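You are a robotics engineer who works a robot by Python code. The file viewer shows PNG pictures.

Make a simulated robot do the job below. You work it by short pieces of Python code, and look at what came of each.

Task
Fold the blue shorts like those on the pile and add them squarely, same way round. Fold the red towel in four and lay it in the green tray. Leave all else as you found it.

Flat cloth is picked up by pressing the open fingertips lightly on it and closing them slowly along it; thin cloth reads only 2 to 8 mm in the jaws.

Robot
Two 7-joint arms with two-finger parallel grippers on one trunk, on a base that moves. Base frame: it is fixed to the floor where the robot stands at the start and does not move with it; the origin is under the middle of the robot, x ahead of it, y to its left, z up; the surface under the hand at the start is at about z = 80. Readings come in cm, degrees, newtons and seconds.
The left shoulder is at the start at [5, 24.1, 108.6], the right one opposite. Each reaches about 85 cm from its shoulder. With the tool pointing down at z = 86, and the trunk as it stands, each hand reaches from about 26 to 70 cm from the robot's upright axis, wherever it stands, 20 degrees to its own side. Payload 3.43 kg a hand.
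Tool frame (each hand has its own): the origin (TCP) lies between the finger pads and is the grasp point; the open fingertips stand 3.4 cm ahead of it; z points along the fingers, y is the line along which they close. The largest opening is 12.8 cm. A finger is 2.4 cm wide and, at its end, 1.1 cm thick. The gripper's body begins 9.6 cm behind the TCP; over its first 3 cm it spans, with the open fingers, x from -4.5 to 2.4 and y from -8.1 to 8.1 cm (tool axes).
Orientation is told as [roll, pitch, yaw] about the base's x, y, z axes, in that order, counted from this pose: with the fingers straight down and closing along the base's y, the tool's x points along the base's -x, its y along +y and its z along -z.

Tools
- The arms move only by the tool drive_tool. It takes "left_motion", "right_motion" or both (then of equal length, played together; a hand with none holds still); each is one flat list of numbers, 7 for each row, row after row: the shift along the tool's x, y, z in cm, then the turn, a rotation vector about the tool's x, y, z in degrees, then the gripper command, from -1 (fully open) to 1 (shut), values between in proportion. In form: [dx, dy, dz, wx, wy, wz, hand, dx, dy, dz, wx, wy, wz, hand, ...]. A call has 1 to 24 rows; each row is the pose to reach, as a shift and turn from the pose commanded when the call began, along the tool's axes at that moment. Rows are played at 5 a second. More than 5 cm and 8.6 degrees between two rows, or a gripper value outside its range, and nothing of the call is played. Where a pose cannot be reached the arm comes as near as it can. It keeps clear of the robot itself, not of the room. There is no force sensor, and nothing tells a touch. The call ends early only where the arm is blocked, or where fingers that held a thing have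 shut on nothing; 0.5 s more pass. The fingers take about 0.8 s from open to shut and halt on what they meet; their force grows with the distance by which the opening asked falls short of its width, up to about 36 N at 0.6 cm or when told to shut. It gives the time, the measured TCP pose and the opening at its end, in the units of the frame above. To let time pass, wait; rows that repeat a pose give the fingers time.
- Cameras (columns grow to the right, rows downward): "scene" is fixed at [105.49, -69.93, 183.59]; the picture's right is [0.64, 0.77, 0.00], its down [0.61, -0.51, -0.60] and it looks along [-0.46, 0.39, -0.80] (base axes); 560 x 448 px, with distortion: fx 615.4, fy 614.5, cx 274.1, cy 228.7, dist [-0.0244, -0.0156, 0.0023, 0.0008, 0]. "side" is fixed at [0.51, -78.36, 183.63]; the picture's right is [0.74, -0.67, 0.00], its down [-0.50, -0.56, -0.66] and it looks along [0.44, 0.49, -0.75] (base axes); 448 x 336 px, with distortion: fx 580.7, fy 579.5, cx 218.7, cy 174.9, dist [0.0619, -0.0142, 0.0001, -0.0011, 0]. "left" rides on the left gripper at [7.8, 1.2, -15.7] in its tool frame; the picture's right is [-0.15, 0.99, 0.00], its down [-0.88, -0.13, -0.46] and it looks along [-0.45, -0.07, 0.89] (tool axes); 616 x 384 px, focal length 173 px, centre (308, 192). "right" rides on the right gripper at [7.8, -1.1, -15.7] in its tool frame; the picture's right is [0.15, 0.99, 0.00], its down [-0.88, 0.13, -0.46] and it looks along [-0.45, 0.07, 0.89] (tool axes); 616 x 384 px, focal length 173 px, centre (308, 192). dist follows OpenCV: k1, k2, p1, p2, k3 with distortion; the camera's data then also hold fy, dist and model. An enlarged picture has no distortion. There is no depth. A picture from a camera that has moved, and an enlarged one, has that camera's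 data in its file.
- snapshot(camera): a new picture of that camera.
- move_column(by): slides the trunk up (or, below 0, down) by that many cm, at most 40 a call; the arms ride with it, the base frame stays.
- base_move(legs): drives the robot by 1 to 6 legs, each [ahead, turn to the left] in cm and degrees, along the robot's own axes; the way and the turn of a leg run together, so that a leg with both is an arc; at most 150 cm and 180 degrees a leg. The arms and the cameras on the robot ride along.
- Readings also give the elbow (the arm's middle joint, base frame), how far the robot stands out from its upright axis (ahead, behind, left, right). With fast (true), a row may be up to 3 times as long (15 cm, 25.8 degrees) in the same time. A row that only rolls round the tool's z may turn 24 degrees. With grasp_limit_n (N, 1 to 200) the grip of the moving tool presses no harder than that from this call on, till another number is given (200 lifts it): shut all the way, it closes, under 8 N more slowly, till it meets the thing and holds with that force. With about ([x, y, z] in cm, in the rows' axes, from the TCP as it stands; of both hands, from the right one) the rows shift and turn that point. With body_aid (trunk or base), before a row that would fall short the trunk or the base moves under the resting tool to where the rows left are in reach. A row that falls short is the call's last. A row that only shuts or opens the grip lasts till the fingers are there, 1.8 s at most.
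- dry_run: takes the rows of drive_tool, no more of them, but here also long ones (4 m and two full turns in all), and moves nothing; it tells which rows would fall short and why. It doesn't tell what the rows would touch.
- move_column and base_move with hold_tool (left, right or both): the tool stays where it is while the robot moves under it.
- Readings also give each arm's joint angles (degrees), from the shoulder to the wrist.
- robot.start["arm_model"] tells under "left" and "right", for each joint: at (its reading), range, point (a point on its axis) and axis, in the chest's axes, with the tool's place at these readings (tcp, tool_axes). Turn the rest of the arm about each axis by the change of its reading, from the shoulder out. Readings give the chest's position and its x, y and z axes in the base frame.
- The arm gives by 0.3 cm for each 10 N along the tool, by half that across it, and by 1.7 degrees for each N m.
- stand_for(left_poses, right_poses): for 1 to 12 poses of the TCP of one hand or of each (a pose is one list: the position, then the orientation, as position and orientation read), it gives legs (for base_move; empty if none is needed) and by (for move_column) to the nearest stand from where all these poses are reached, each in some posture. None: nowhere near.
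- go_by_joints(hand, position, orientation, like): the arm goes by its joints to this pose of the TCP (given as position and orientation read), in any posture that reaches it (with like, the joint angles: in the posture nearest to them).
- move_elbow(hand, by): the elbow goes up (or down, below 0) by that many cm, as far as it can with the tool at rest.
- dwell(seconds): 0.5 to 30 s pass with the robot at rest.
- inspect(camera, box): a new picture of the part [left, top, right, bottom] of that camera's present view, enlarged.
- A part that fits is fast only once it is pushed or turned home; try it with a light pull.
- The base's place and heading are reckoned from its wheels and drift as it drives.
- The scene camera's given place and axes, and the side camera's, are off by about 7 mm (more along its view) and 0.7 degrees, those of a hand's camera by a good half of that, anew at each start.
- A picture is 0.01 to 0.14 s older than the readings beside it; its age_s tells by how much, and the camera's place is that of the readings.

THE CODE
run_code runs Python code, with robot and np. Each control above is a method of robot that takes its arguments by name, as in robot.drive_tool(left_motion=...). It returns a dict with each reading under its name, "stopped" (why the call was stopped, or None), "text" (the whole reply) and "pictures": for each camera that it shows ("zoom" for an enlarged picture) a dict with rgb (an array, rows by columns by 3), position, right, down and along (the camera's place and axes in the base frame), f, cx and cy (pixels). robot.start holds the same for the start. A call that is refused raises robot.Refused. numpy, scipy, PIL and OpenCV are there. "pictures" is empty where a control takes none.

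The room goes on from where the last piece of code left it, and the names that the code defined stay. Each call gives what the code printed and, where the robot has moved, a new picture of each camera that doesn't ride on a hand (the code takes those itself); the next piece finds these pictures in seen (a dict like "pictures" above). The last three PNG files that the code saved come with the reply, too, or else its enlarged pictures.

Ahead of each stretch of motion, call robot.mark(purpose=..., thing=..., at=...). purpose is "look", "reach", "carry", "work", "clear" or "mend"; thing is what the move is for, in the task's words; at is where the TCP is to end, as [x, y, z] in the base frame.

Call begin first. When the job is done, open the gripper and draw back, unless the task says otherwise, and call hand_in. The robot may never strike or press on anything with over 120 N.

Request:
begin()

```text
The code runs in /workdir/runs/start0.
time: 0.0
left_position: [43.98, 2.57, 104.21]
left_orientation: [0.0, 0.0, 0.0]
left_finger_gap: 12.81
left_joint angles: [117.6, 14.1, -91.9, 82.6, -64.0, 98.1, -110.1]
left_elbow: [32.1, 29.7, 122.7]
right_position: [38.39, -33.33, 101.71]
right_orientation: [0.0, 0.0, -0.1]
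right_finger_gap: 12.81
right_joint angles: [-19.5, 124.5, 33.2, 109.6, -56.5, 87.5, -145.2]
right_elbow: [12.7, -49.0, 125.5]
trunk travel left (down, up): [-25.8, 14.3]
robot x, y, heading: [-0.06, 0.16, -0.2]
stands out: [48.0, 28.0, 36.0, 56.0]
chest position: [0.0, 0.0, 108.65]
chest axes: [[1.0, 0.0, 0.0], [0.0, 1.0, 0.0], [0.0, 0.0, 1.0]]
at 0 s; pictures: scene, side
```

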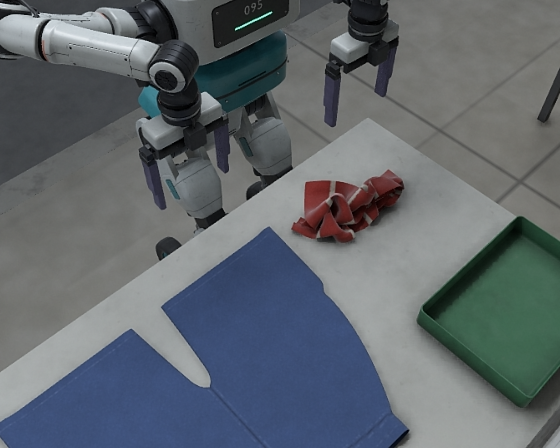

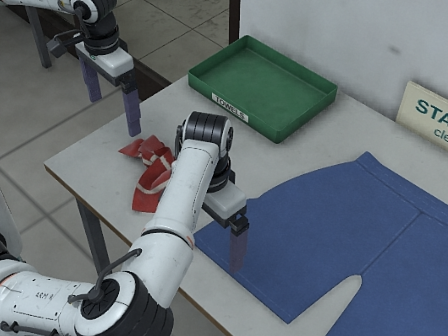

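```python
from PIL import Image
import json
print(robot.start.keys())
for k,v in robot.start.items():
    if k not in('pictures','text'): print(k, v)
def save(p,name,s=1):
    im=Image.fromarray(p['rgb'])
    if s!=1: im=im.resize((int(im.width*s),int(im.height*s)),Image.LANCZOS)
    im.save(name)
L=robot.snapshot(camera='left'); R=robot.snapshot(camera='right')
pl=L['pictures']['left']; pr=R['pictures']['right']
print({k:v for k,v in pl.items() if k!='rgb'})
print({k:v for k,v in robot.start['pictures']['scene'].items() if k!='rgb'})
save(pl,'l.png',2); save(pr,'r.png',2)
```

```text
dict_keys(['stopped', 'text', 'time', 'left_position', 'left_orientation', 'left_finger_gap', 'left_joint angles', 'left_elbow', 'right_position', 'right_orientation', 'right_finger_gap', 'right_joint angles', 'right_elbow', 'trunk travel left (down, up)', 'robot x, y, heading', 'stands out', 'chest position', 'chest axes', 'pictures', 'arm_model'])
stopped None
time 0.0
left_position [43.98, 2.57, 104.21]
left_orientation [0.0, 0.0, 0.0]
left_finger_gap 12.81
left_joint angles [117.6, 14.1, -91.9, 82.6, -64.0, 98.1, -110.1]
left_elbow [32.1, 29.7, 122.7]
right_position [38.39, -33.33, 101.71]
right_orientation [0.0, 0.0, -0.1]
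right_finger_gap 12.81
right_joint angles [-19.5, 124.5, 33.2, 109.6, -56.5, 87.5, -145.2]
right_elbow [12.7, -49.0, 125.5]
trunk travel left (down, up) [-25.8, 14.3]
robot x, y, heading [-0.06, 0.16, -0.2]
stands out [48.0, 28.0, 36.0, 56.0]
chest position [0.0, 0.0, 108.65]
chest axes [[1.0, 0.0, 0.0], [0.0, 1.0, 0.0], [0.0, 0.0, 1.0]]
arm_model {'left': {'at': [117.55, 14.12, -91.87, 82.62, -64.04, 98.06, -110.1], 'range': [[-66.0, 170.0], [-23.0, 147.0], [-147.0, 147.0], [2.0, 144.0], [-164.0, 164.0], [-115.0, 115.0], [-172.0, 172.0]], 'point': [[5.0, 17.67, 0.0], [5.0, 24.11, 0.0], [13.0, 26.38, 4.17], [32.12, 29.74, 14.07], [37.03, 21.55, 16.29], [43.96, 2.58, 19.16], [43.96, 2.58, 13.66]], 'axis': [[0.0, -1.0, 0.0], [-0.4625, 0.0, 0.8866], [-0.8598, -0.244, -0.4485], [0.4552, 0.0317, -0.8898], [-0.3398, 0.9299, -0.1408], [0.9392, 0.3434, 0.0007], [-0.0008, 0.0002, 1.0]], 'slides': [False, False, False, False, False, False, False], 'tcp': [43.98, 2.57, -4.44], 'tool_axes': [[-1.0, 0.0003, -0.0008], [0.0003, 1.0, -0.0002], [0.0008, -0.0002, -1.0]]}, 'right': {'at': [-19.51, 124.51, 33.15, 109.64, -56.51, 87.54, -145.24], 'range': [[-66.0, 170.0], [-23.0, 147.0], [-147.0, 147.0], [2.0, 144.0], [-164.0, 164.0], [-115.0, 115.0], [-172.0, 172.0]], 'point': [[5.0, -17.68, 0.0], [5.0, -24.12, 0.0], [6.76, -31.78, 4.97], [12.74, -49.04, 16.84], [21.62, -44.93, 17.54], [38.37, -33.32, 16.67], [38.38, -33.33, 11.17]], 'axis': [[0.0, -1.0, 0.0], [-0.9426, 0.0, 0.334], [0.1892, -0.8241, 0.534], [-0.2851, 0.4743, 0.8329], [0.8214, 0.5687, -0.0427], [-0.5693, 0.8221, -0.0006], [0.0005, -0.0003, -1.0]], 'slides': [False, False, False, False, False, False, False], 'tcp': [38.39, -33.33, -6.93], 'tool_axes': [[-1.0, 0.0011, -0.0005], [0.0011, 1.0, -0.0003], [0.0005, -0.0003, -1.0]]}}
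{'position': array([ 36.19,   3.7 , 119.97]), 'right': array([ 1.472e-01,  9.891e-01, -8.000e-04]), 'down': array([ 0.8807, -0.1306,  0.4552]), 'along': array([ 0.4501, -0.0676, -0.8904]), 'f': 173.2, 'cx': 308.0, 'cy': 192.0, 'age_s': 0.102}
{'position': array([105.49, -69.93, 183.59]), 'right': array([0.6419, 0.7668, 0.    ]), 'down': array([ 0.6106, -0.5111, -0.605 ]), 'along': array([-0.4639,  0.3883, -0.7962]), 'f': 615.4, 'cx': 274.1, 'cy': 228.7, 'fy': 614.5, 'dist': array([-0.0244, -0.0156,  0.0023,  0.0008,  0.    ]), 'model': 'radial', 'age_s': 0.088}
at 0 s; pictures: l.png, r.png
```

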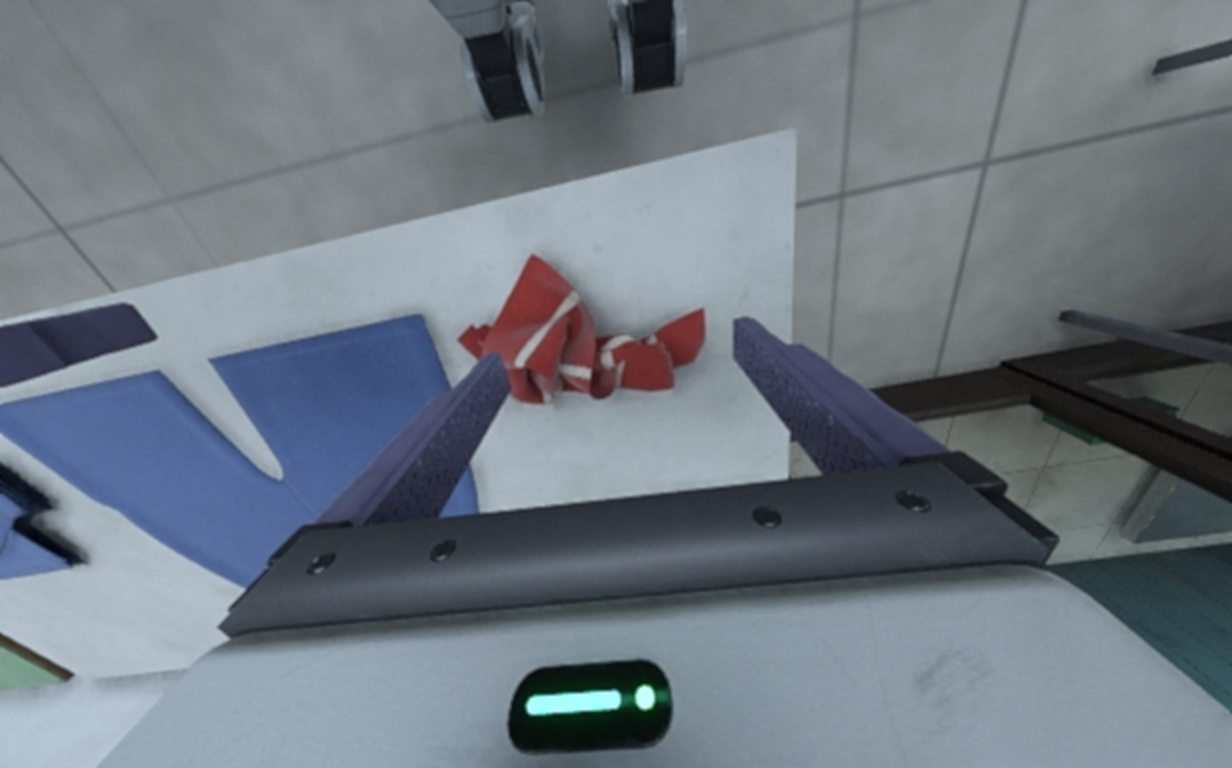

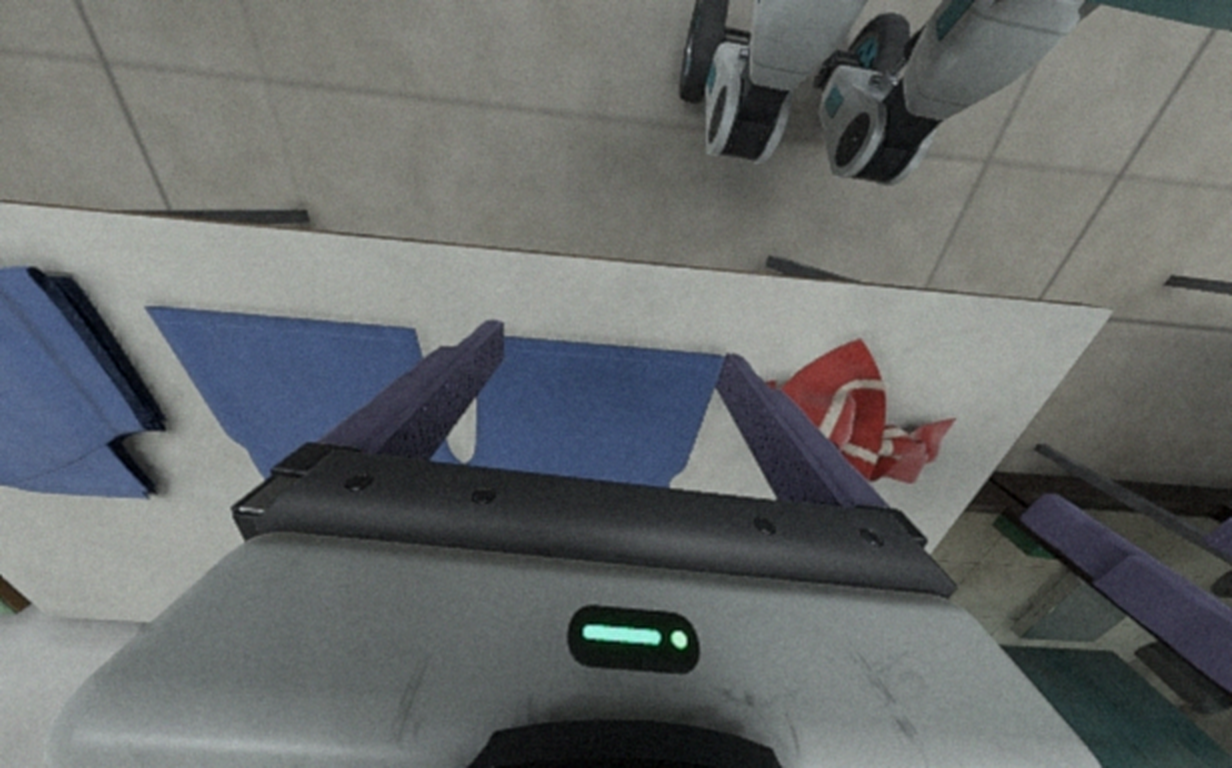

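```python
import cv2
def proj(p,P):
    P=np.asarray(P,float); d=P-p['position']
    x=d@p['right']; y=d@p['down']; z=d@p['along']
    z=np.where(z<1e-3,1e-3,z)
    a=x/z;b=y/z
    if 'dist' in p and p['dist'] is not None:
        k1,k2,p1,p2,k3=p['dist']; r2=np.minimum(a*a+b*b,1.5)
        f=1+k1*r2+k2*r2*r2+k3*r2**3
        a,b=a*f+2*p1*a*b+p2*(r2+2*a*a), b*f+p1*(r2+2*b*b)+2*p2*a*b
    return np.stack([p['cx']+p['f']*a,p['cy']+p.get('fy',p['f'])*b],-1)
def ray(p,uv):
    u,v=uv
    a=(u-p['cx'])/p['f']; b=(v-p['cy'])/p.get('fy',p['f'])
    if 'dist' in p and p['dist'] is not None:
        r=cv2.undistortPoints(np.array([[[a,b]]]),np.eye(3),np.array(p['dist'],float))[0,0]; a,b=r
    d=p['along']+a*p['right']+b*p['down']
    return d/np.linalg.norm(d)
def back(p,uv,z=80.):
    d=ray(p,uv); t=(z-p['position'][2])/d[2]
    return p['position']+t*d
def tri(obs):
    A=np.zeros((3,3));b=np.zeros(3)
    for p,uv in obs:
        d=ray(p,uv);M=np.eye(3)-np.outer(d,d);A+=M;b+=M@p['position']
    X=np.linalg.solve(A,b)
    return X,[np.round(proj(p,X)-uv,1) for p,uv in obs]
def ortho(p,xr=(15,110),yr=(-140,45),z=80.,s=7,grid=10,name=None):
    # up = +x, left = +y
    W=int((yr[1]-yr[0])*s);H=int((xr[1]-xr[0])*s)
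    yy=yr[1]-(np.arange(W)+.5)/s; xx=xr[1]-(np.arange(H)+.5)/s
    X,Y=np.meshgrid(xx,yy,indexing='ij')
    uv=proj(p,np.stack([X,Y,np.full_like(X,z)],-1)).astype(np.float32)
    im=cv2.remap(np.ascontiguousarray(p['rgb']),uv[...,0],uv[...,1],cv2.INTER_CUBIC)
    if grid:
        ov=im.copy()
        for x in range(int(np.ceil(xr[0]/grid))*grid,int(xr[1])+1,grid):
            r=int((xr[1]-x)*s); cv2.line(ov,(0,r),(W,r),(255,255,0),1)
        for y in range(int(np.ceil(yr[0]/grid))*grid,int(yr[1])+1,grid):
            c=int((yr[1]-y)*s); cv2.line(ov,(c,0),(c,H),(255,255,0),1)
        im=cv2.addWeighted(ov,.35,im,.65,0)
        for x in range(int(np.ceil(xr[0]/grid))*grid,int(xr[1])+1,grid):
            r=int((xr[1]-x)*s); cv2.putText(im,str(x),(2,r-2),0,.45,(255,255,0),1)
        for y in range(int(np.ceil(yr[0]/grid))*grid,int(yr[1])+1,grid):
            c=int((yr[1]-y)*s); cv2.putText(im,str(y),(c+2,12),0,.45,(255,255,0),1)
    if name: Image.fromarray(im).save(name)
    return im
S0=robot.start['pictures']['scene']; D0=robot.start['pictures']['side']
ortho(S0,name='o1.png');ortho(D0,name='o2.png');ortho(pr,name='o3.png')
```

```text
at 0 s; pictures: o1.png, o2.png, o3.png
```

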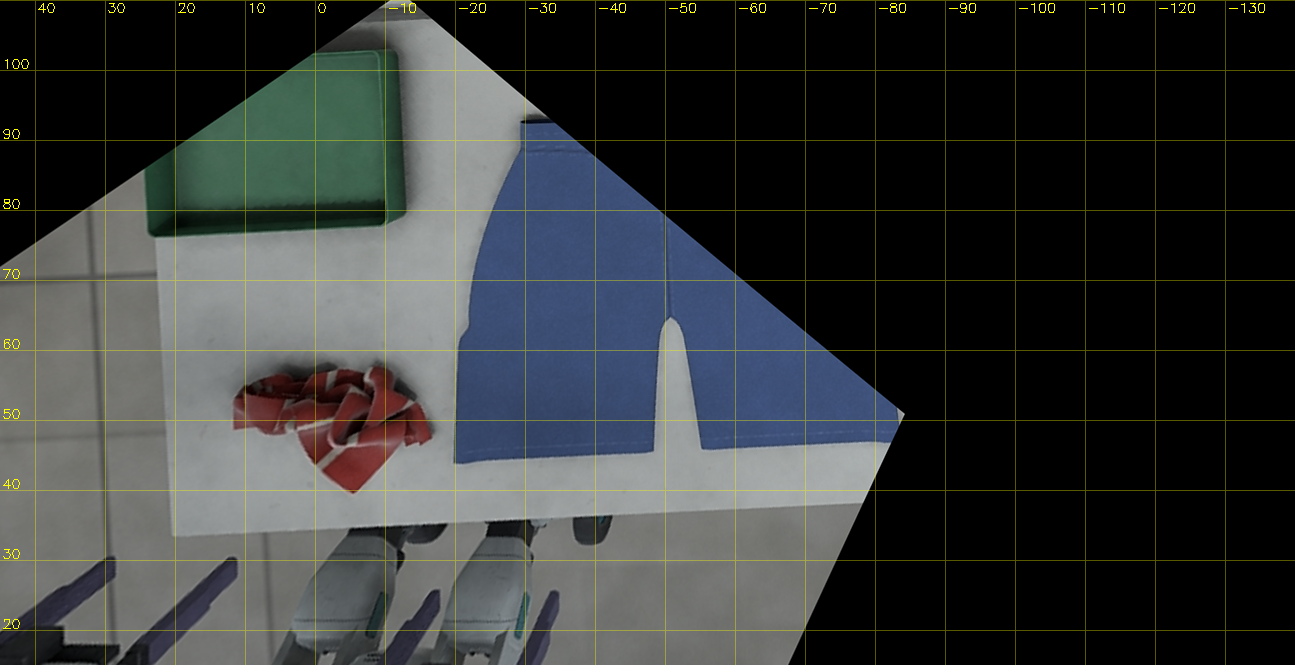

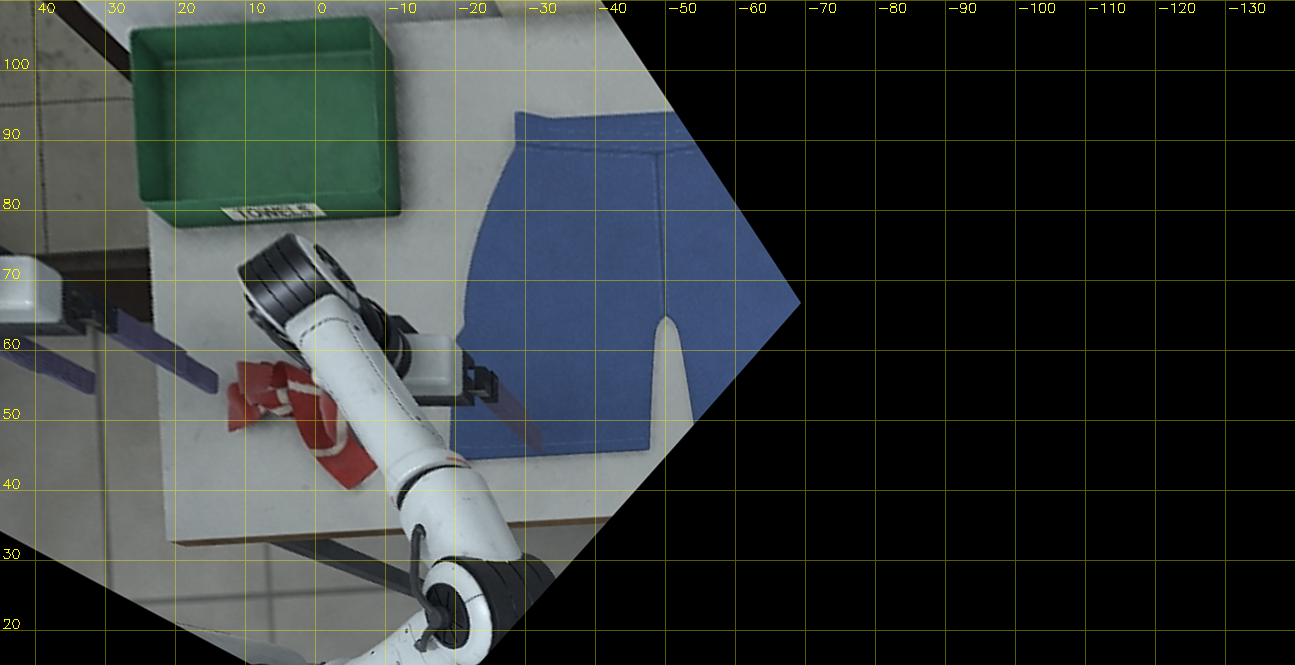

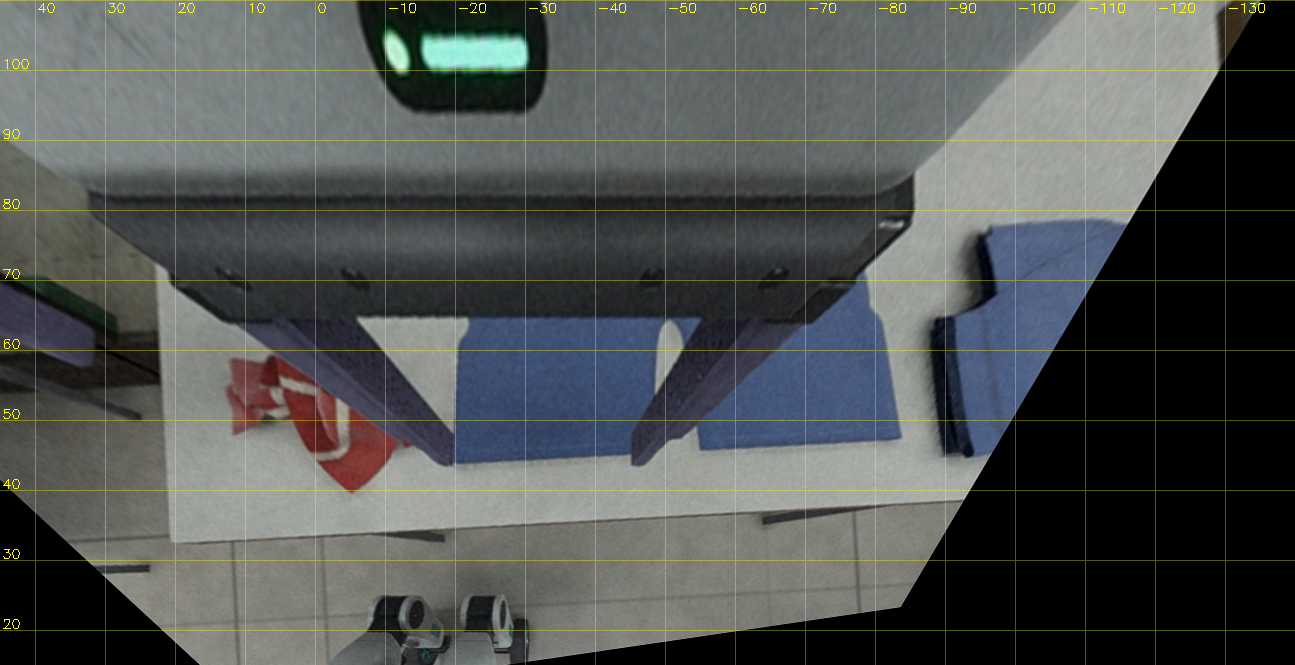

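```python
z1=robot.inspect(camera='right',box=[0,120,110,260])['pictures']['zoom']; save(z1,'z1.png')
z2=robot.inspect(camera='left',box=[0,200,110,360])['pictures']['zoom']; save(z2,'z2.png')
z3=robot.inspect(camera='side',box=[330,50,448,170])['pictures']['zoom']; save(z3,'z3.png')
print(z1['rgb'].shape,{k:v for k,v in z1.items() if k!='rgb'})
```

```text
(384, 616, 3) {'position': array([ 30.5 , -34.39, 117.34]), 'right': array([-1.451e-01,  9.894e-01, -6.000e-04]), 'down': array([0.8811, 0.1295, 0.4548]), 'along': array([ 0.4501,  0.0655, -0.8906]), 'f': 475.1, 'cx': 844.8, 'cy': 197.5, 'age_s': 0.107}
at 0 s; pictures: z1.png, z2.png, z3.png
```

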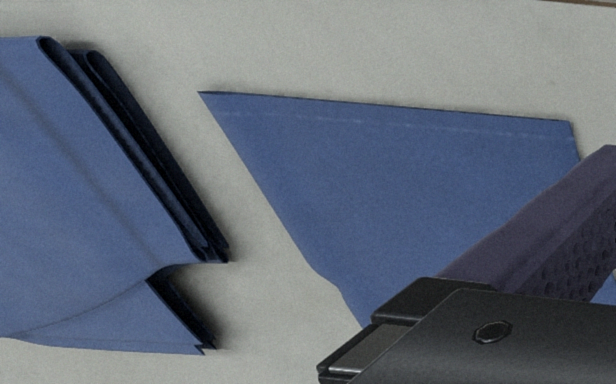

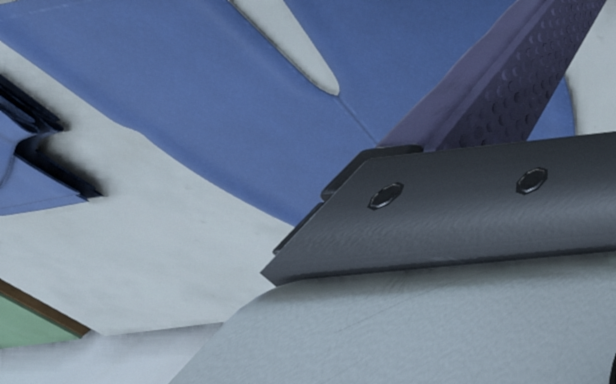

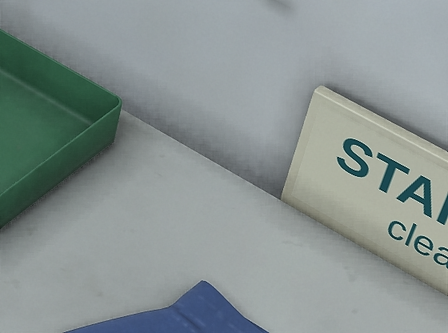

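```python
z1=robot.inspect(camera='scene',box=[120,0,420,280])['pictures']['zoom']; save(z1,'z1.png',2)
z2=robot.inspect(camera='right',box=[300,0,616,170])['pictures']['zoom']; save(z2,'z2.png',2)
z3=robot.inspect(camera='side',box=[0,130,260,336])['pictures']['zoom']; save(z3,'z3.png',2)
# table corner, shorts corners
print(tri([(S0,(368,118)),(D0,(44,163)),(pl,(794/2,128/2)),(pr,(1112/2,310/2))]))
print(tri([(S0,(269,227)),(pl,(420/2,314/2)),(pr,(724/2,354/2))]))
print(tri([(S0,(162,307)),(D0,(288,323)),(pl,(209/2,359/2))]))
print(tri([(S0,(132,329)),(pl,(160/2,371/2)),(pr,(415/2,328/2))]))
print('crotch',tri([(S0,(209,387)),(D0,(360,275)),(pl,(281/2,480/2)),(pr,(467/2,463/2))]))
print('waist',tri([(S0,(409,430)),(D0,(367,151))]))
print(back(pr,(0,201/2)),back(pr,(1112/2,310/2)),back(pr,(146/2,307/2)))
```

```text
(array([32.62998814, 21.40007923, 79.19986997]), [array([-0.1, -1.9]), array([-1.3,  0.9]), array([-1. ,  3.9]), array([-1.5, -0. ])])
(array([ 43.85279615, -20.14436453,  80.33159969]), [array([-1.5, -1.2]), array([ 1.8, -0.1]), array([-1.1,  1. ])])
(array([ 45.66490481, -48.15721355,  80.54043304]), [array([-0.7, -2. ]), array([0.7, 1.2]), array([2.1, 1.1])])
(array([ 45.91814345, -55.19212406,  80.25192018]), [array([-1. , -1.4]), array([ 3.1, -0.7]), array([-1.8,  1.2])])
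crotch (array([ 64.59148737, -50.50952333,  80.30199491]), [array([ 0.9, -2.4]), array([0.9, 1.1]), array([ 2.2, -1. ]), array([-2. ,  1.2])])
waist (array([ 92.83151755, -29.6143642 ,  81.21392246]), [array([ 1. , -1.1]), array([0.7, 0.7])])
[ 38.51970127 -92.63600937  80.        ] [32.54372594 20.54748559 80.        ] [ 47.49971757 -83.59412058  80.        ]
at 0 s; pictures: z1.png, z2.png, z3.png
```

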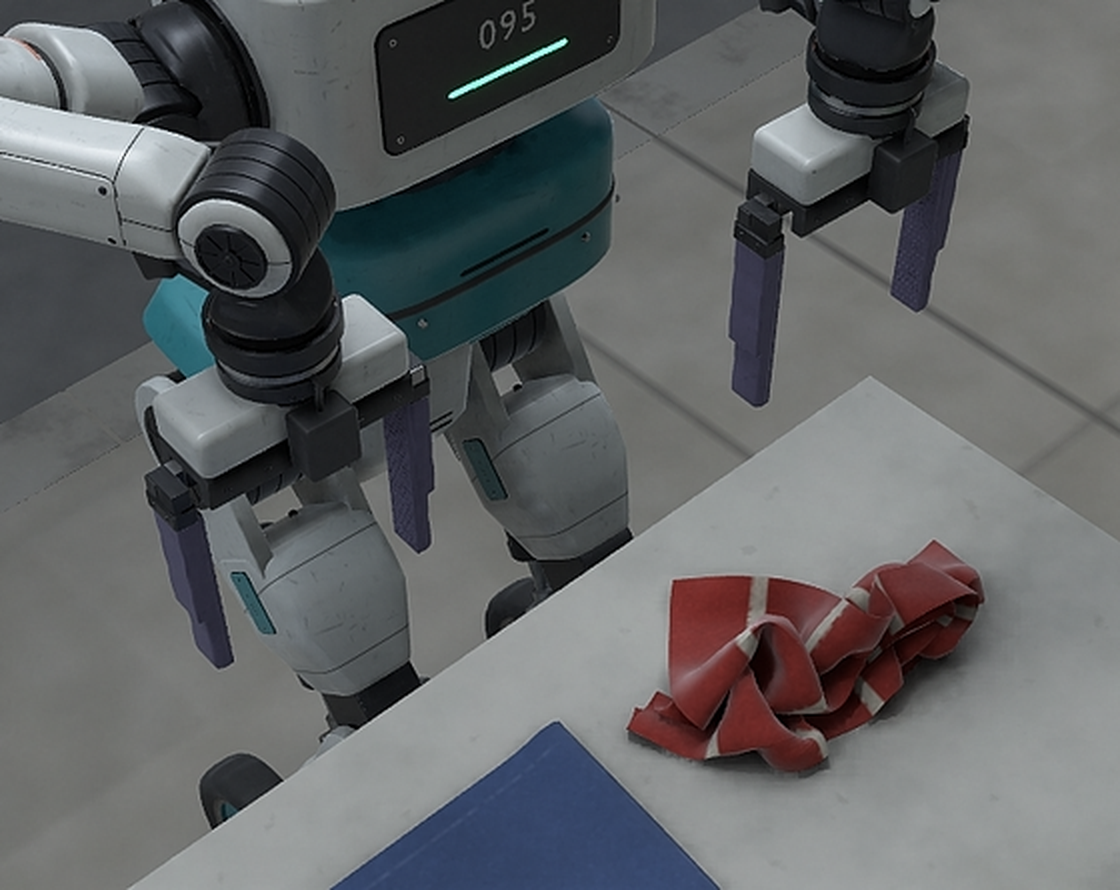

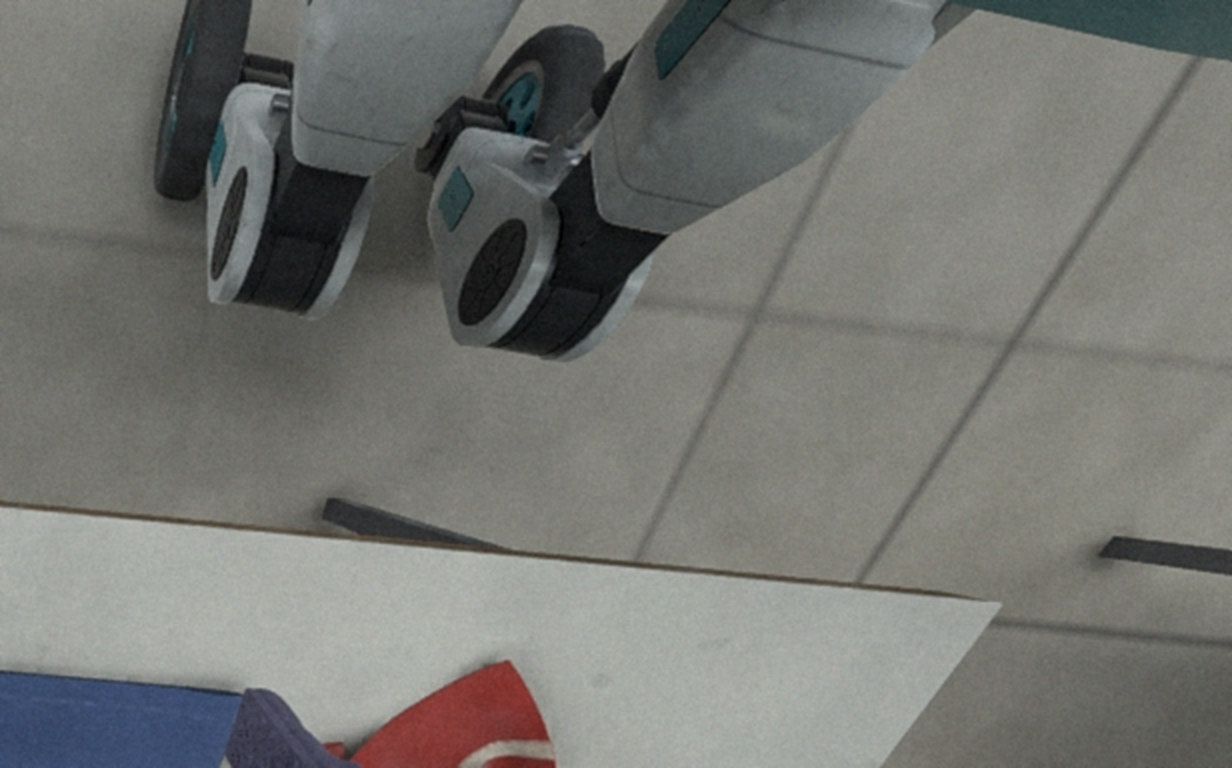

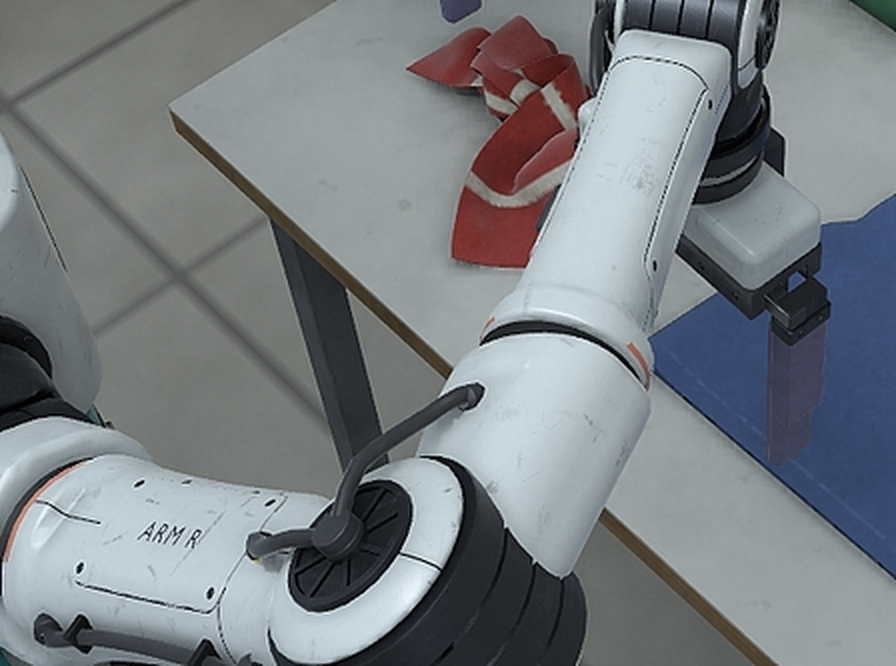

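```python
from scipy.optimize import least_squares
from scipy.spatial.transform import Rotation as Rot
def sym(p,uvr,uvl):
    f=lambda v: np.r_[proj(p,[v[0],-v[1],v[2]])-uvr,proj(p,[v[0],v[1],v[2]])-uvl]
    r=least_squares(f,[10,10,80]); return r.x.round(1),r.fun.round(1)
h=lambda u,v:np.array([u/2,v/2])
print('belly screws',sym(z1,h(423,324),h(586,238)))
print('screen screws',sym(z1,h(399,141),h(611,40)))
print('thigh lower',sym(z1,h(370,682),h(592,548)))
print('knees',sym(z2,h(268,308),h(522,352)))
print('wheel front',back(z2,h(178,198),10))
print('table legs',back(pr,(307/2,217/2),0),back(pr,(768/2,262/2),0),back(pr,(1167/2,282/2),0))
AM=robot.start['arm_model']
def fk(side,q,full=False):
    m=AM[side]; R=np.eye(3); t=np.zeros(3); pts=[]
    for i in range(7):
        a=np.array(m['axis'][i]);a=a/np.linalg.norm(a); p=np.array(m['point'][i])
        pts.append(R@p+t)
        Ri=Rot.from_rotvec(a*np.radians(q[i]-m['at'][i])).as_matrix()
        t=R@(p-Ri@p)+t; R=R@Ri
    P=R@np.array(m['tcp'])+t; T=R@np.array(m['tool_axes']).T
    return (P,T,pts) if full else (P,T)
R0=np.diag([-1.,1,-1])
def ori2R(o): return Rot.from_euler('xyz',o,degrees=True).as_matrix()@R0
def R2ori(R): return Rot.from_matrix(R@R0.T).as_euler('xyz',degrees=True)
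for pit in (0,-30,-45,-60):
  for P in ([92,-69,83],[90,-31,83]):
    try:
        r=robot.stand_for(right_poses=[P+[0,pit,0]]); print(pit,P,r['text'])
    except Exception as e: print(e)
print(ori2R([0,-45,0])[:,2])
```

```text
belly screws (array([14.1,  7.8, 87.9]), array([ 0.2,  0.4, -0.2, -0.4]))
screen screws (array([ 15. ,   9.2, 105. ]), array([ 0.3,  0.6, -0.3, -0.7]))
thigh lower (array([ 8.9, 13.2, 45. ]), array([ 0.4,  0.7, -0.5, -0.8]))
knees (array([19. , 13. , 39.9]), array([ 0.1, -0.3, -0.1,  0.3]))
wheel front [  4.99617962 -19.50120778  10.        ]
table legs [  46.86928709 -127.42100327    0.        ] [38.99728583 16.29964354  0.        ] [ 25.90592798 148.82229234   0.        ]
0 [92, -69, 83] legs: [[0.0, -76.0], [61.85, 0.0], [0.0, 136.0]]
by: 0.0
0 [90, -31, 83] legs: [[0.0, -63.4], [33.54, 0.0], [0.0, 123.4]]
by: -10.0
-30 [92, -69, 83] legs: [[0.0, -71.6], [47.43, 0.0], [0.0, 101.6]]
by: 0.0
-30 [90, -31, 83] legs: [[0.0, -26.6], [16.77, 0.0], [0.0, 56.6]]
by: 0.0
-45 [92, -69, 83] legs: [[0.0, -59.0], [43.73, 0.0], [0.0, 59.0]]
by: 0.0
-45 [90, -31, 83] legs: [[0.0, -26.6], [16.77, 0.0], [0.0, 41.6]]
by: 0.0
-60 [92, -69, 83] legs: [[0.0, -59.0], [43.73, 0.0], [0.0, 59.0]]
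by: 0.0
-60 [90, -31, 83] legs: [[0.0, -26.6], [16.77, 0.0], [0.0, 41.6]]
by: 0.0
[ 0.70710678  0.         -0.70710678]
at 0 s; pictures: scene, side
```

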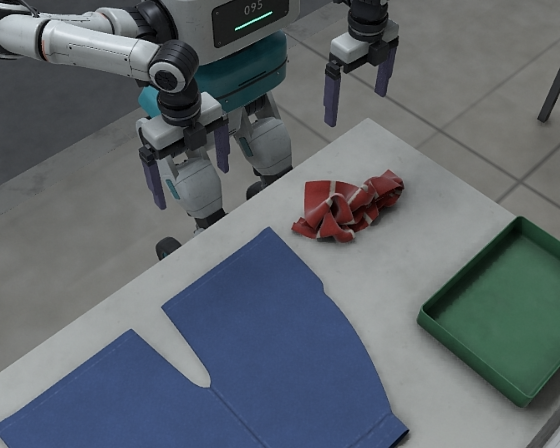

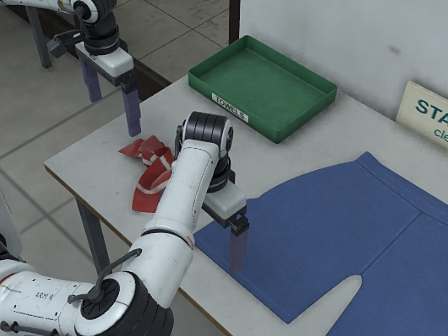

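```python
TH=np.radians(3.0); O=np.array([45.7,-51.8])
ea=np.array([np.cos(TH),np.sin(TH)]); eb=np.array([-np.sin(TH),np.cos(TH)])
def W(a,b,z=80.): return np.r_[O+a*ea+b*eb,z]
def AB(P): P=np.asarray(P); return np.array([(P[:2]-O)@ea,(P[:2]-O)@eb,P[2] if len(P)>2 else 0])
def orthoT(p,ar=(-15,65),br=(-85,80),z=80.,s=8,grid=10,name=None):
    Wd=int((br[1]-br[0])*s);H=int((ar[1]-ar[0])*s)
    bb=br[1]-(np.arange(Wd)+.5)/s; aa=ar[1]-(np.arange(H)+.5)/s
    A,B=np.meshgrid(aa,bb,indexing='ij')
    P=np.stack([O[0]+A*ea[0]+B*eb[0],O[1]+A*ea[1]+B*eb[1],np.full_like(A,z)],-1)
    uv=proj(p,P).astype(np.float32)
    im=cv2.remap(np.ascontiguousarray(p['rgb']),uv[...,0],uv[...,1],cv2.INTER_CUBIC)
    if grid:
        ov=im.copy()
        xs=range(int(np.ceil(ar[0]/grid))*grid,int(ar[1])+1,grid); ys=range(int(np.ceil(br[0]/grid))*grid,int(br[1])+1,grid)
        for x in xs: r=int((ar[1]-x)*s); cv2.line(ov,(0,r),(Wd,r),(255,255,0),1)
        for y in ys: c=int((br[1]-y)*s); cv2.line(ov,(c,0),(c,H),(255,255,0),1)
        im=cv2.addWeighted(ov,.3,im,.7,0)
        for x in xs: r=int((ar[1]-x)*s); cv2.putText(im,str(x),(2,r-2),0,.45,(255,255,0),1)
        for y in ys: c=int((br[1]-y)*s); cv2.putText(im,str(y),(c+2,12),0,.45,(255,255,0),1)
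    if name: Image.fromarray(im).save(name)
    return im
zs=robot.inspect(camera='scene',box=[130,200,440,448])['pictures']['zoom']
zd=robot.inspect(camera='side',box=[180,135,448,336])['pictures']['zoom']
orthoT(zs,(-12,55),(-10,45),80.3,14,5,'o1.png'); orthoT(zd,(-12,55),(-10,45),80.3,14,5,'o2.png')
z4=robot.inspect(camera='scene',box=[340,385,420,448])['pictures']['zoom']; save(z4,'z4.png',1.5)
```

```text
at 0 s; pictures: o1.png, o2.png, z4.png
```

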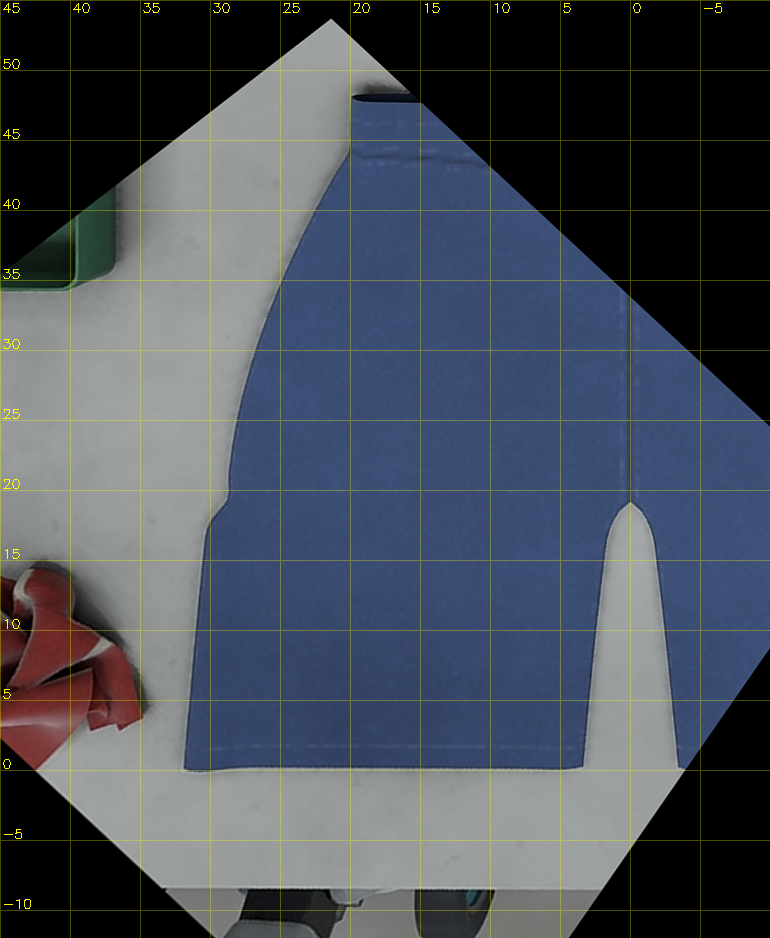

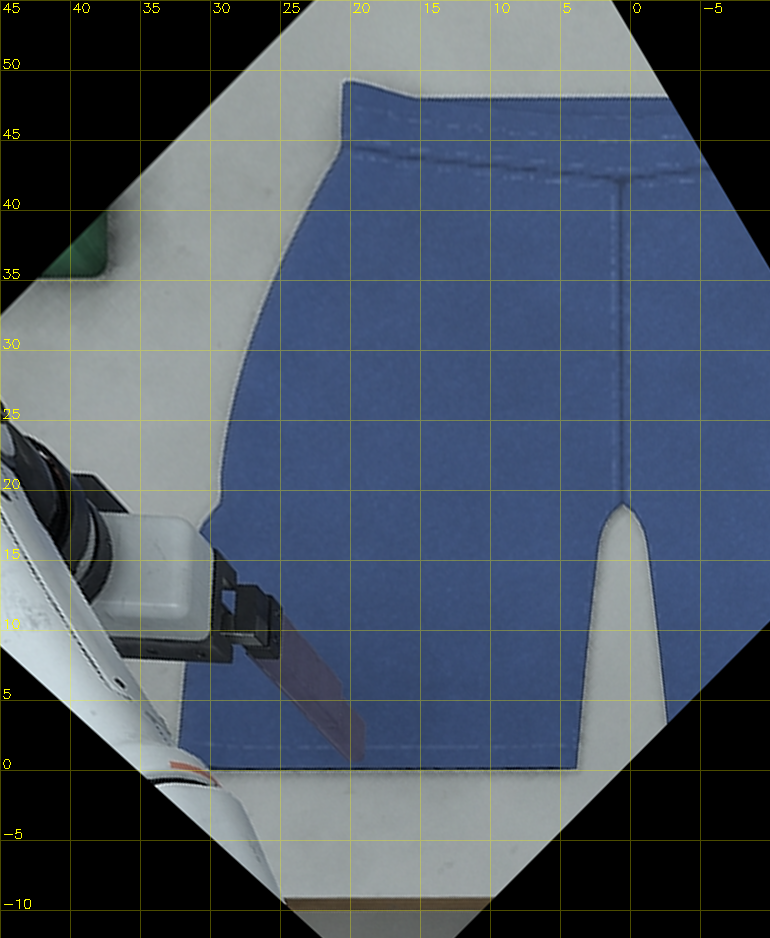

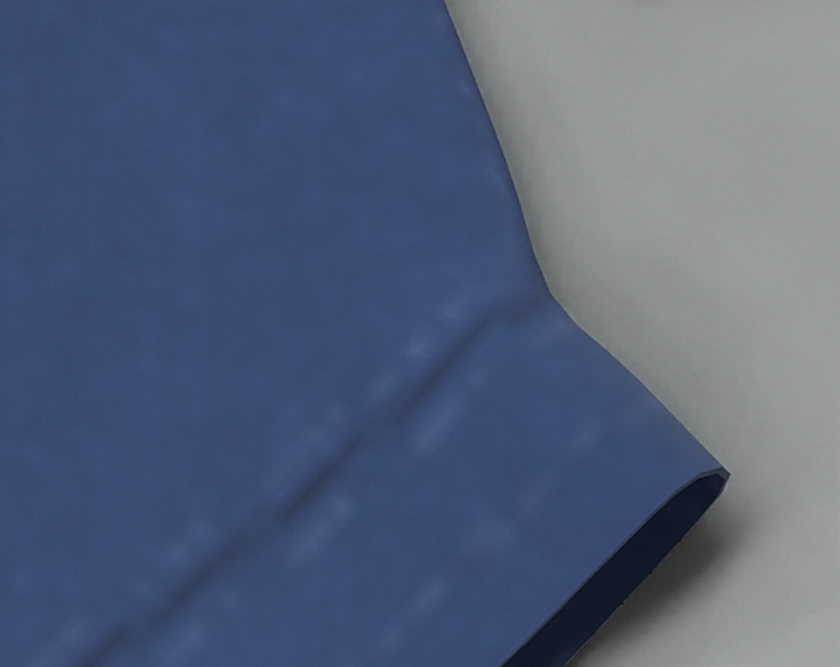

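```python
def rodr(a,th):
    K=np.array([[0,-a[2],a[1]],[a[2],0,-a[0]],[-a[1],a[0],0]]); return np.eye(3)+np.sin(th)*K+(1-np.cos(th))*K@K
AX={s:[np.array(a)/np.linalg.norm(a) for a in AM[s]['axis']] for s in AM}
PT={s:[np.array(a) for a in AM[s]['point']] for s in AM}
def fkj(side,q):
    m=AM[side]; R=np.eye(3); t=np.zeros(3); pts=[];axs=[]
    for i in range(7):
        a=AX[side][i]; p=PT[side][i]
        pts.append(R@p+t); axs.append(R@a)
        Ri=rodr(a,np.radians(q[i]-m['at'][i]))
        t=R@(p-Ri@p)+t; R=R@Ri
    P=R@np.array(m['tcp'])+t; T=R@np.array(m['tool_axes']).T
    J=np.array([np.r_[np.cross(axs[i],P-pts[i]),axs[i]*20] for i in range(7)]).T
    return P,T,pts,J
def ik(side,P,T,q0,it=60):
    rg=np.array(AM[side]['range']); q=np.array(q0,float)
    for k in range(it):
        p,t,pts,J=fkj(side,q)
        e=np.r_[P-p,20*Rot.from_matrix(T@t.T).as_rotvec()]
        if np.linalg.norm(e)<.03: break
        n=np.linalg.norm(e)
        if n>8: e=e*8/n
        free=np.ones(7,bool)
        for _ in range(2):
            Jf=J*free; dq=np.degrees(Jf.T@np.linalg.solve(Jf@Jf.T+2*np.eye(6),e))
            bad=((q+dq<rg[:,0]+2)|(q+dq>rg[:,1]-2))&free
            if not bad.any(): break
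            free&=~bad
        q=np.clip(q+dq,rg[:,0]+2,rg[:,1]-2)
    p,t,pts,J=fkj(side,q)
    return q,np.linalg.norm(np.r_[P-p,20*Rot.from_matrix(T@t.T).as_rotvec()]),pts
def Rz(d): return Rot.from_euler('z',d,degrees=True).as_matrix()
def Ry(d): return Rot.from_euler('y',d,degrees=True).as_matrix()
def Rx(d): return Rot.from_euler('x',d,degrees=True).as_matrix()
def tolocal(st,P,T):
    # st=(a0,b0,theta,chest z) in table axes; P,T in table axes
    R=Rz(st[2]); return R.T@(np.array(P,float)-np.array([st[0],st[1],st[3]])),R.T@T
def TT(yaw=0,tilt=0,roll=0,flip=False):
    # tilt>0: fingers point to +a (after yaw); roll>0: fingers point to +b
    return Rx(roll)@Rz(yaw)@Ry(-tilt)@R0@(Rz(180) if flip else np.eye(3))
qL0=np.array(robot.start['left_joint angles']);qR0=np.array(robot.start['right_joint angles'])
rng=np.random.default_rng(0)
def sols(side,st,P,T,n=10):
    p,t=tolocal(st,P,T); rg=np.array(AM[side]['range']); out=[]
    d=np.linalg.norm(p-23.6*t[:,2]-PT[side][1])
    for i in range(n):
        q0=(qL0 if side=='left' else qR0) if i==0 else rng.uniform(rg[:,0],rg[:,1])
        q,e,pts=ik(side,p,t,q0)
        if e<.2: out.append((q.round(0),pts[3].round(0),pts[5].round(0)))
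    return round(d,1),out
st=(-34,55,-90,106)
for side,P,T in [('right',(3,30,83),TT(0,25)),('right',(3,30,83),TT(0,25,flip=True)),('left',(44,19,83),TT(0,35)),('left',(44,19,83),TT(0,35,flip=True))]:
    d,o=sols(side,st,P,T); print(side,P,d)
    for x in o: print('   ',*x)
```

```text
right (3, 30, 83) 54.9
right (3, 30, 83) 54.9
left (44, 19, 83) 51.0
    [ 117.   89. -124.   74. -122.   76.  -98.] [ 8. 55.  0.] [36. 64. -4.]
    [ 132.   88. -141.   74.   59.  -75.   83.] [ 8. 55.  0.] [36. 64. -4.]
    [ 116.   25.  124.   74.   35.   24. -159.] [30. 39. 11.] [36. 64. -4.]
    [-59.  92.  51.  74.  58. -76.  82.] [ 8. 55.  0.] [36. 64. -4.]
    [129.  35. 137.  74. 159. -22.  60.] [25. 43. 14.] [36. 64. -4.]
left (44, 19, 83) 51.0
    [  13.   65.   14.   74. -155.   93.   62.] [ 10.  52. -12.] [36. 64. -4.]
    [ -64.   91.   56.   74. -122.   76.   82.] [ 8. 55.  0.] [36. 64. -4.]
    [ 133.   38.  141.   74.  144.  -24. -110.] [23. 44. 15.] [36. 64. -4.]
at 0 s; pictures: none, as the robot has not moved
```

```python
for uv in [(0,185),(140,108),(320,10),(0,225),(0,20)]: print(uv,back(S0,uv,0).round(0))
for uv in [(0,0),(308,0),(150,0)]: print(uv,back(pr,uv,0).round(0))
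a=robot.inspect(camera='scene',box=[0,0,280,224])['pictures']['zoom']; save(a,'z1.png',1.5)
zs1=robot.inspect(camera='scene',box=[135,125,265,229])['pictures']['zoom']
zs2=robot.inspect(camera='scene',box=[300,50,430,154])['pictures']['zoom']
zd1=robot.inspect(camera='side',box=[30,60,190,180])['pictures']['zoom']
zd2=robot.inspect(camera='side',box=[180,220,340,336])['pictures']['zoom']
def tipcorners(pos,R,gap):
    out=[]
    for s in(-1,1):
        out.append([np.array(pos)+R@np.array([x,s*(gap/2+t),3.4]) for x,t in[(-1.2,0),(1.2,0),(1.2,1.1),(-1.2,1.1)]])
    return np.array(out)
def draw(p,polys,s=2,col=(255,255,0)):
    im=cv2.resize(p['rgb'],None,fx=s,fy=s,interpolation=cv2.INTER_CUBIC)
    for P in polys:
        uv=proj(p,P)*s
        cv2.polylines(im,[np.round(uv).astype(np.int32)],True,col,1)
    return im
st0=robot.start
tips=list(tipcorners(st0['left_position'],ori2R(st0['left_orientation']),12.8))+list(tipcorners(st0['right_position'],ori2R(st0['right_orientation']),12.8))
Image.fromarray(np.hstack([draw(zs1,tips,1.5),draw(zs2,tips,1.5)])).save('z2.png')
Image.fromarray(np.hstack([draw(zd1,tips,2),draw(zd2,tips,2)])).save('z3.png')
```

```text
(0, 185) [-89. -50.   0.]
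(140, 108) [-91.  17.   0.]
(320, 10) [-95. 129.   0.]
(0, 225) [-70. -59.   0.]
(0, 20) [-195.   -2.    0.]
(0, 0) [   8. -189.    0.]
(308, 0) [-14. -41.   0.]
(150, 0) [  -3. -117.    0.]
at 0 s; pictures: z1.png, z2.png, z3.png
```

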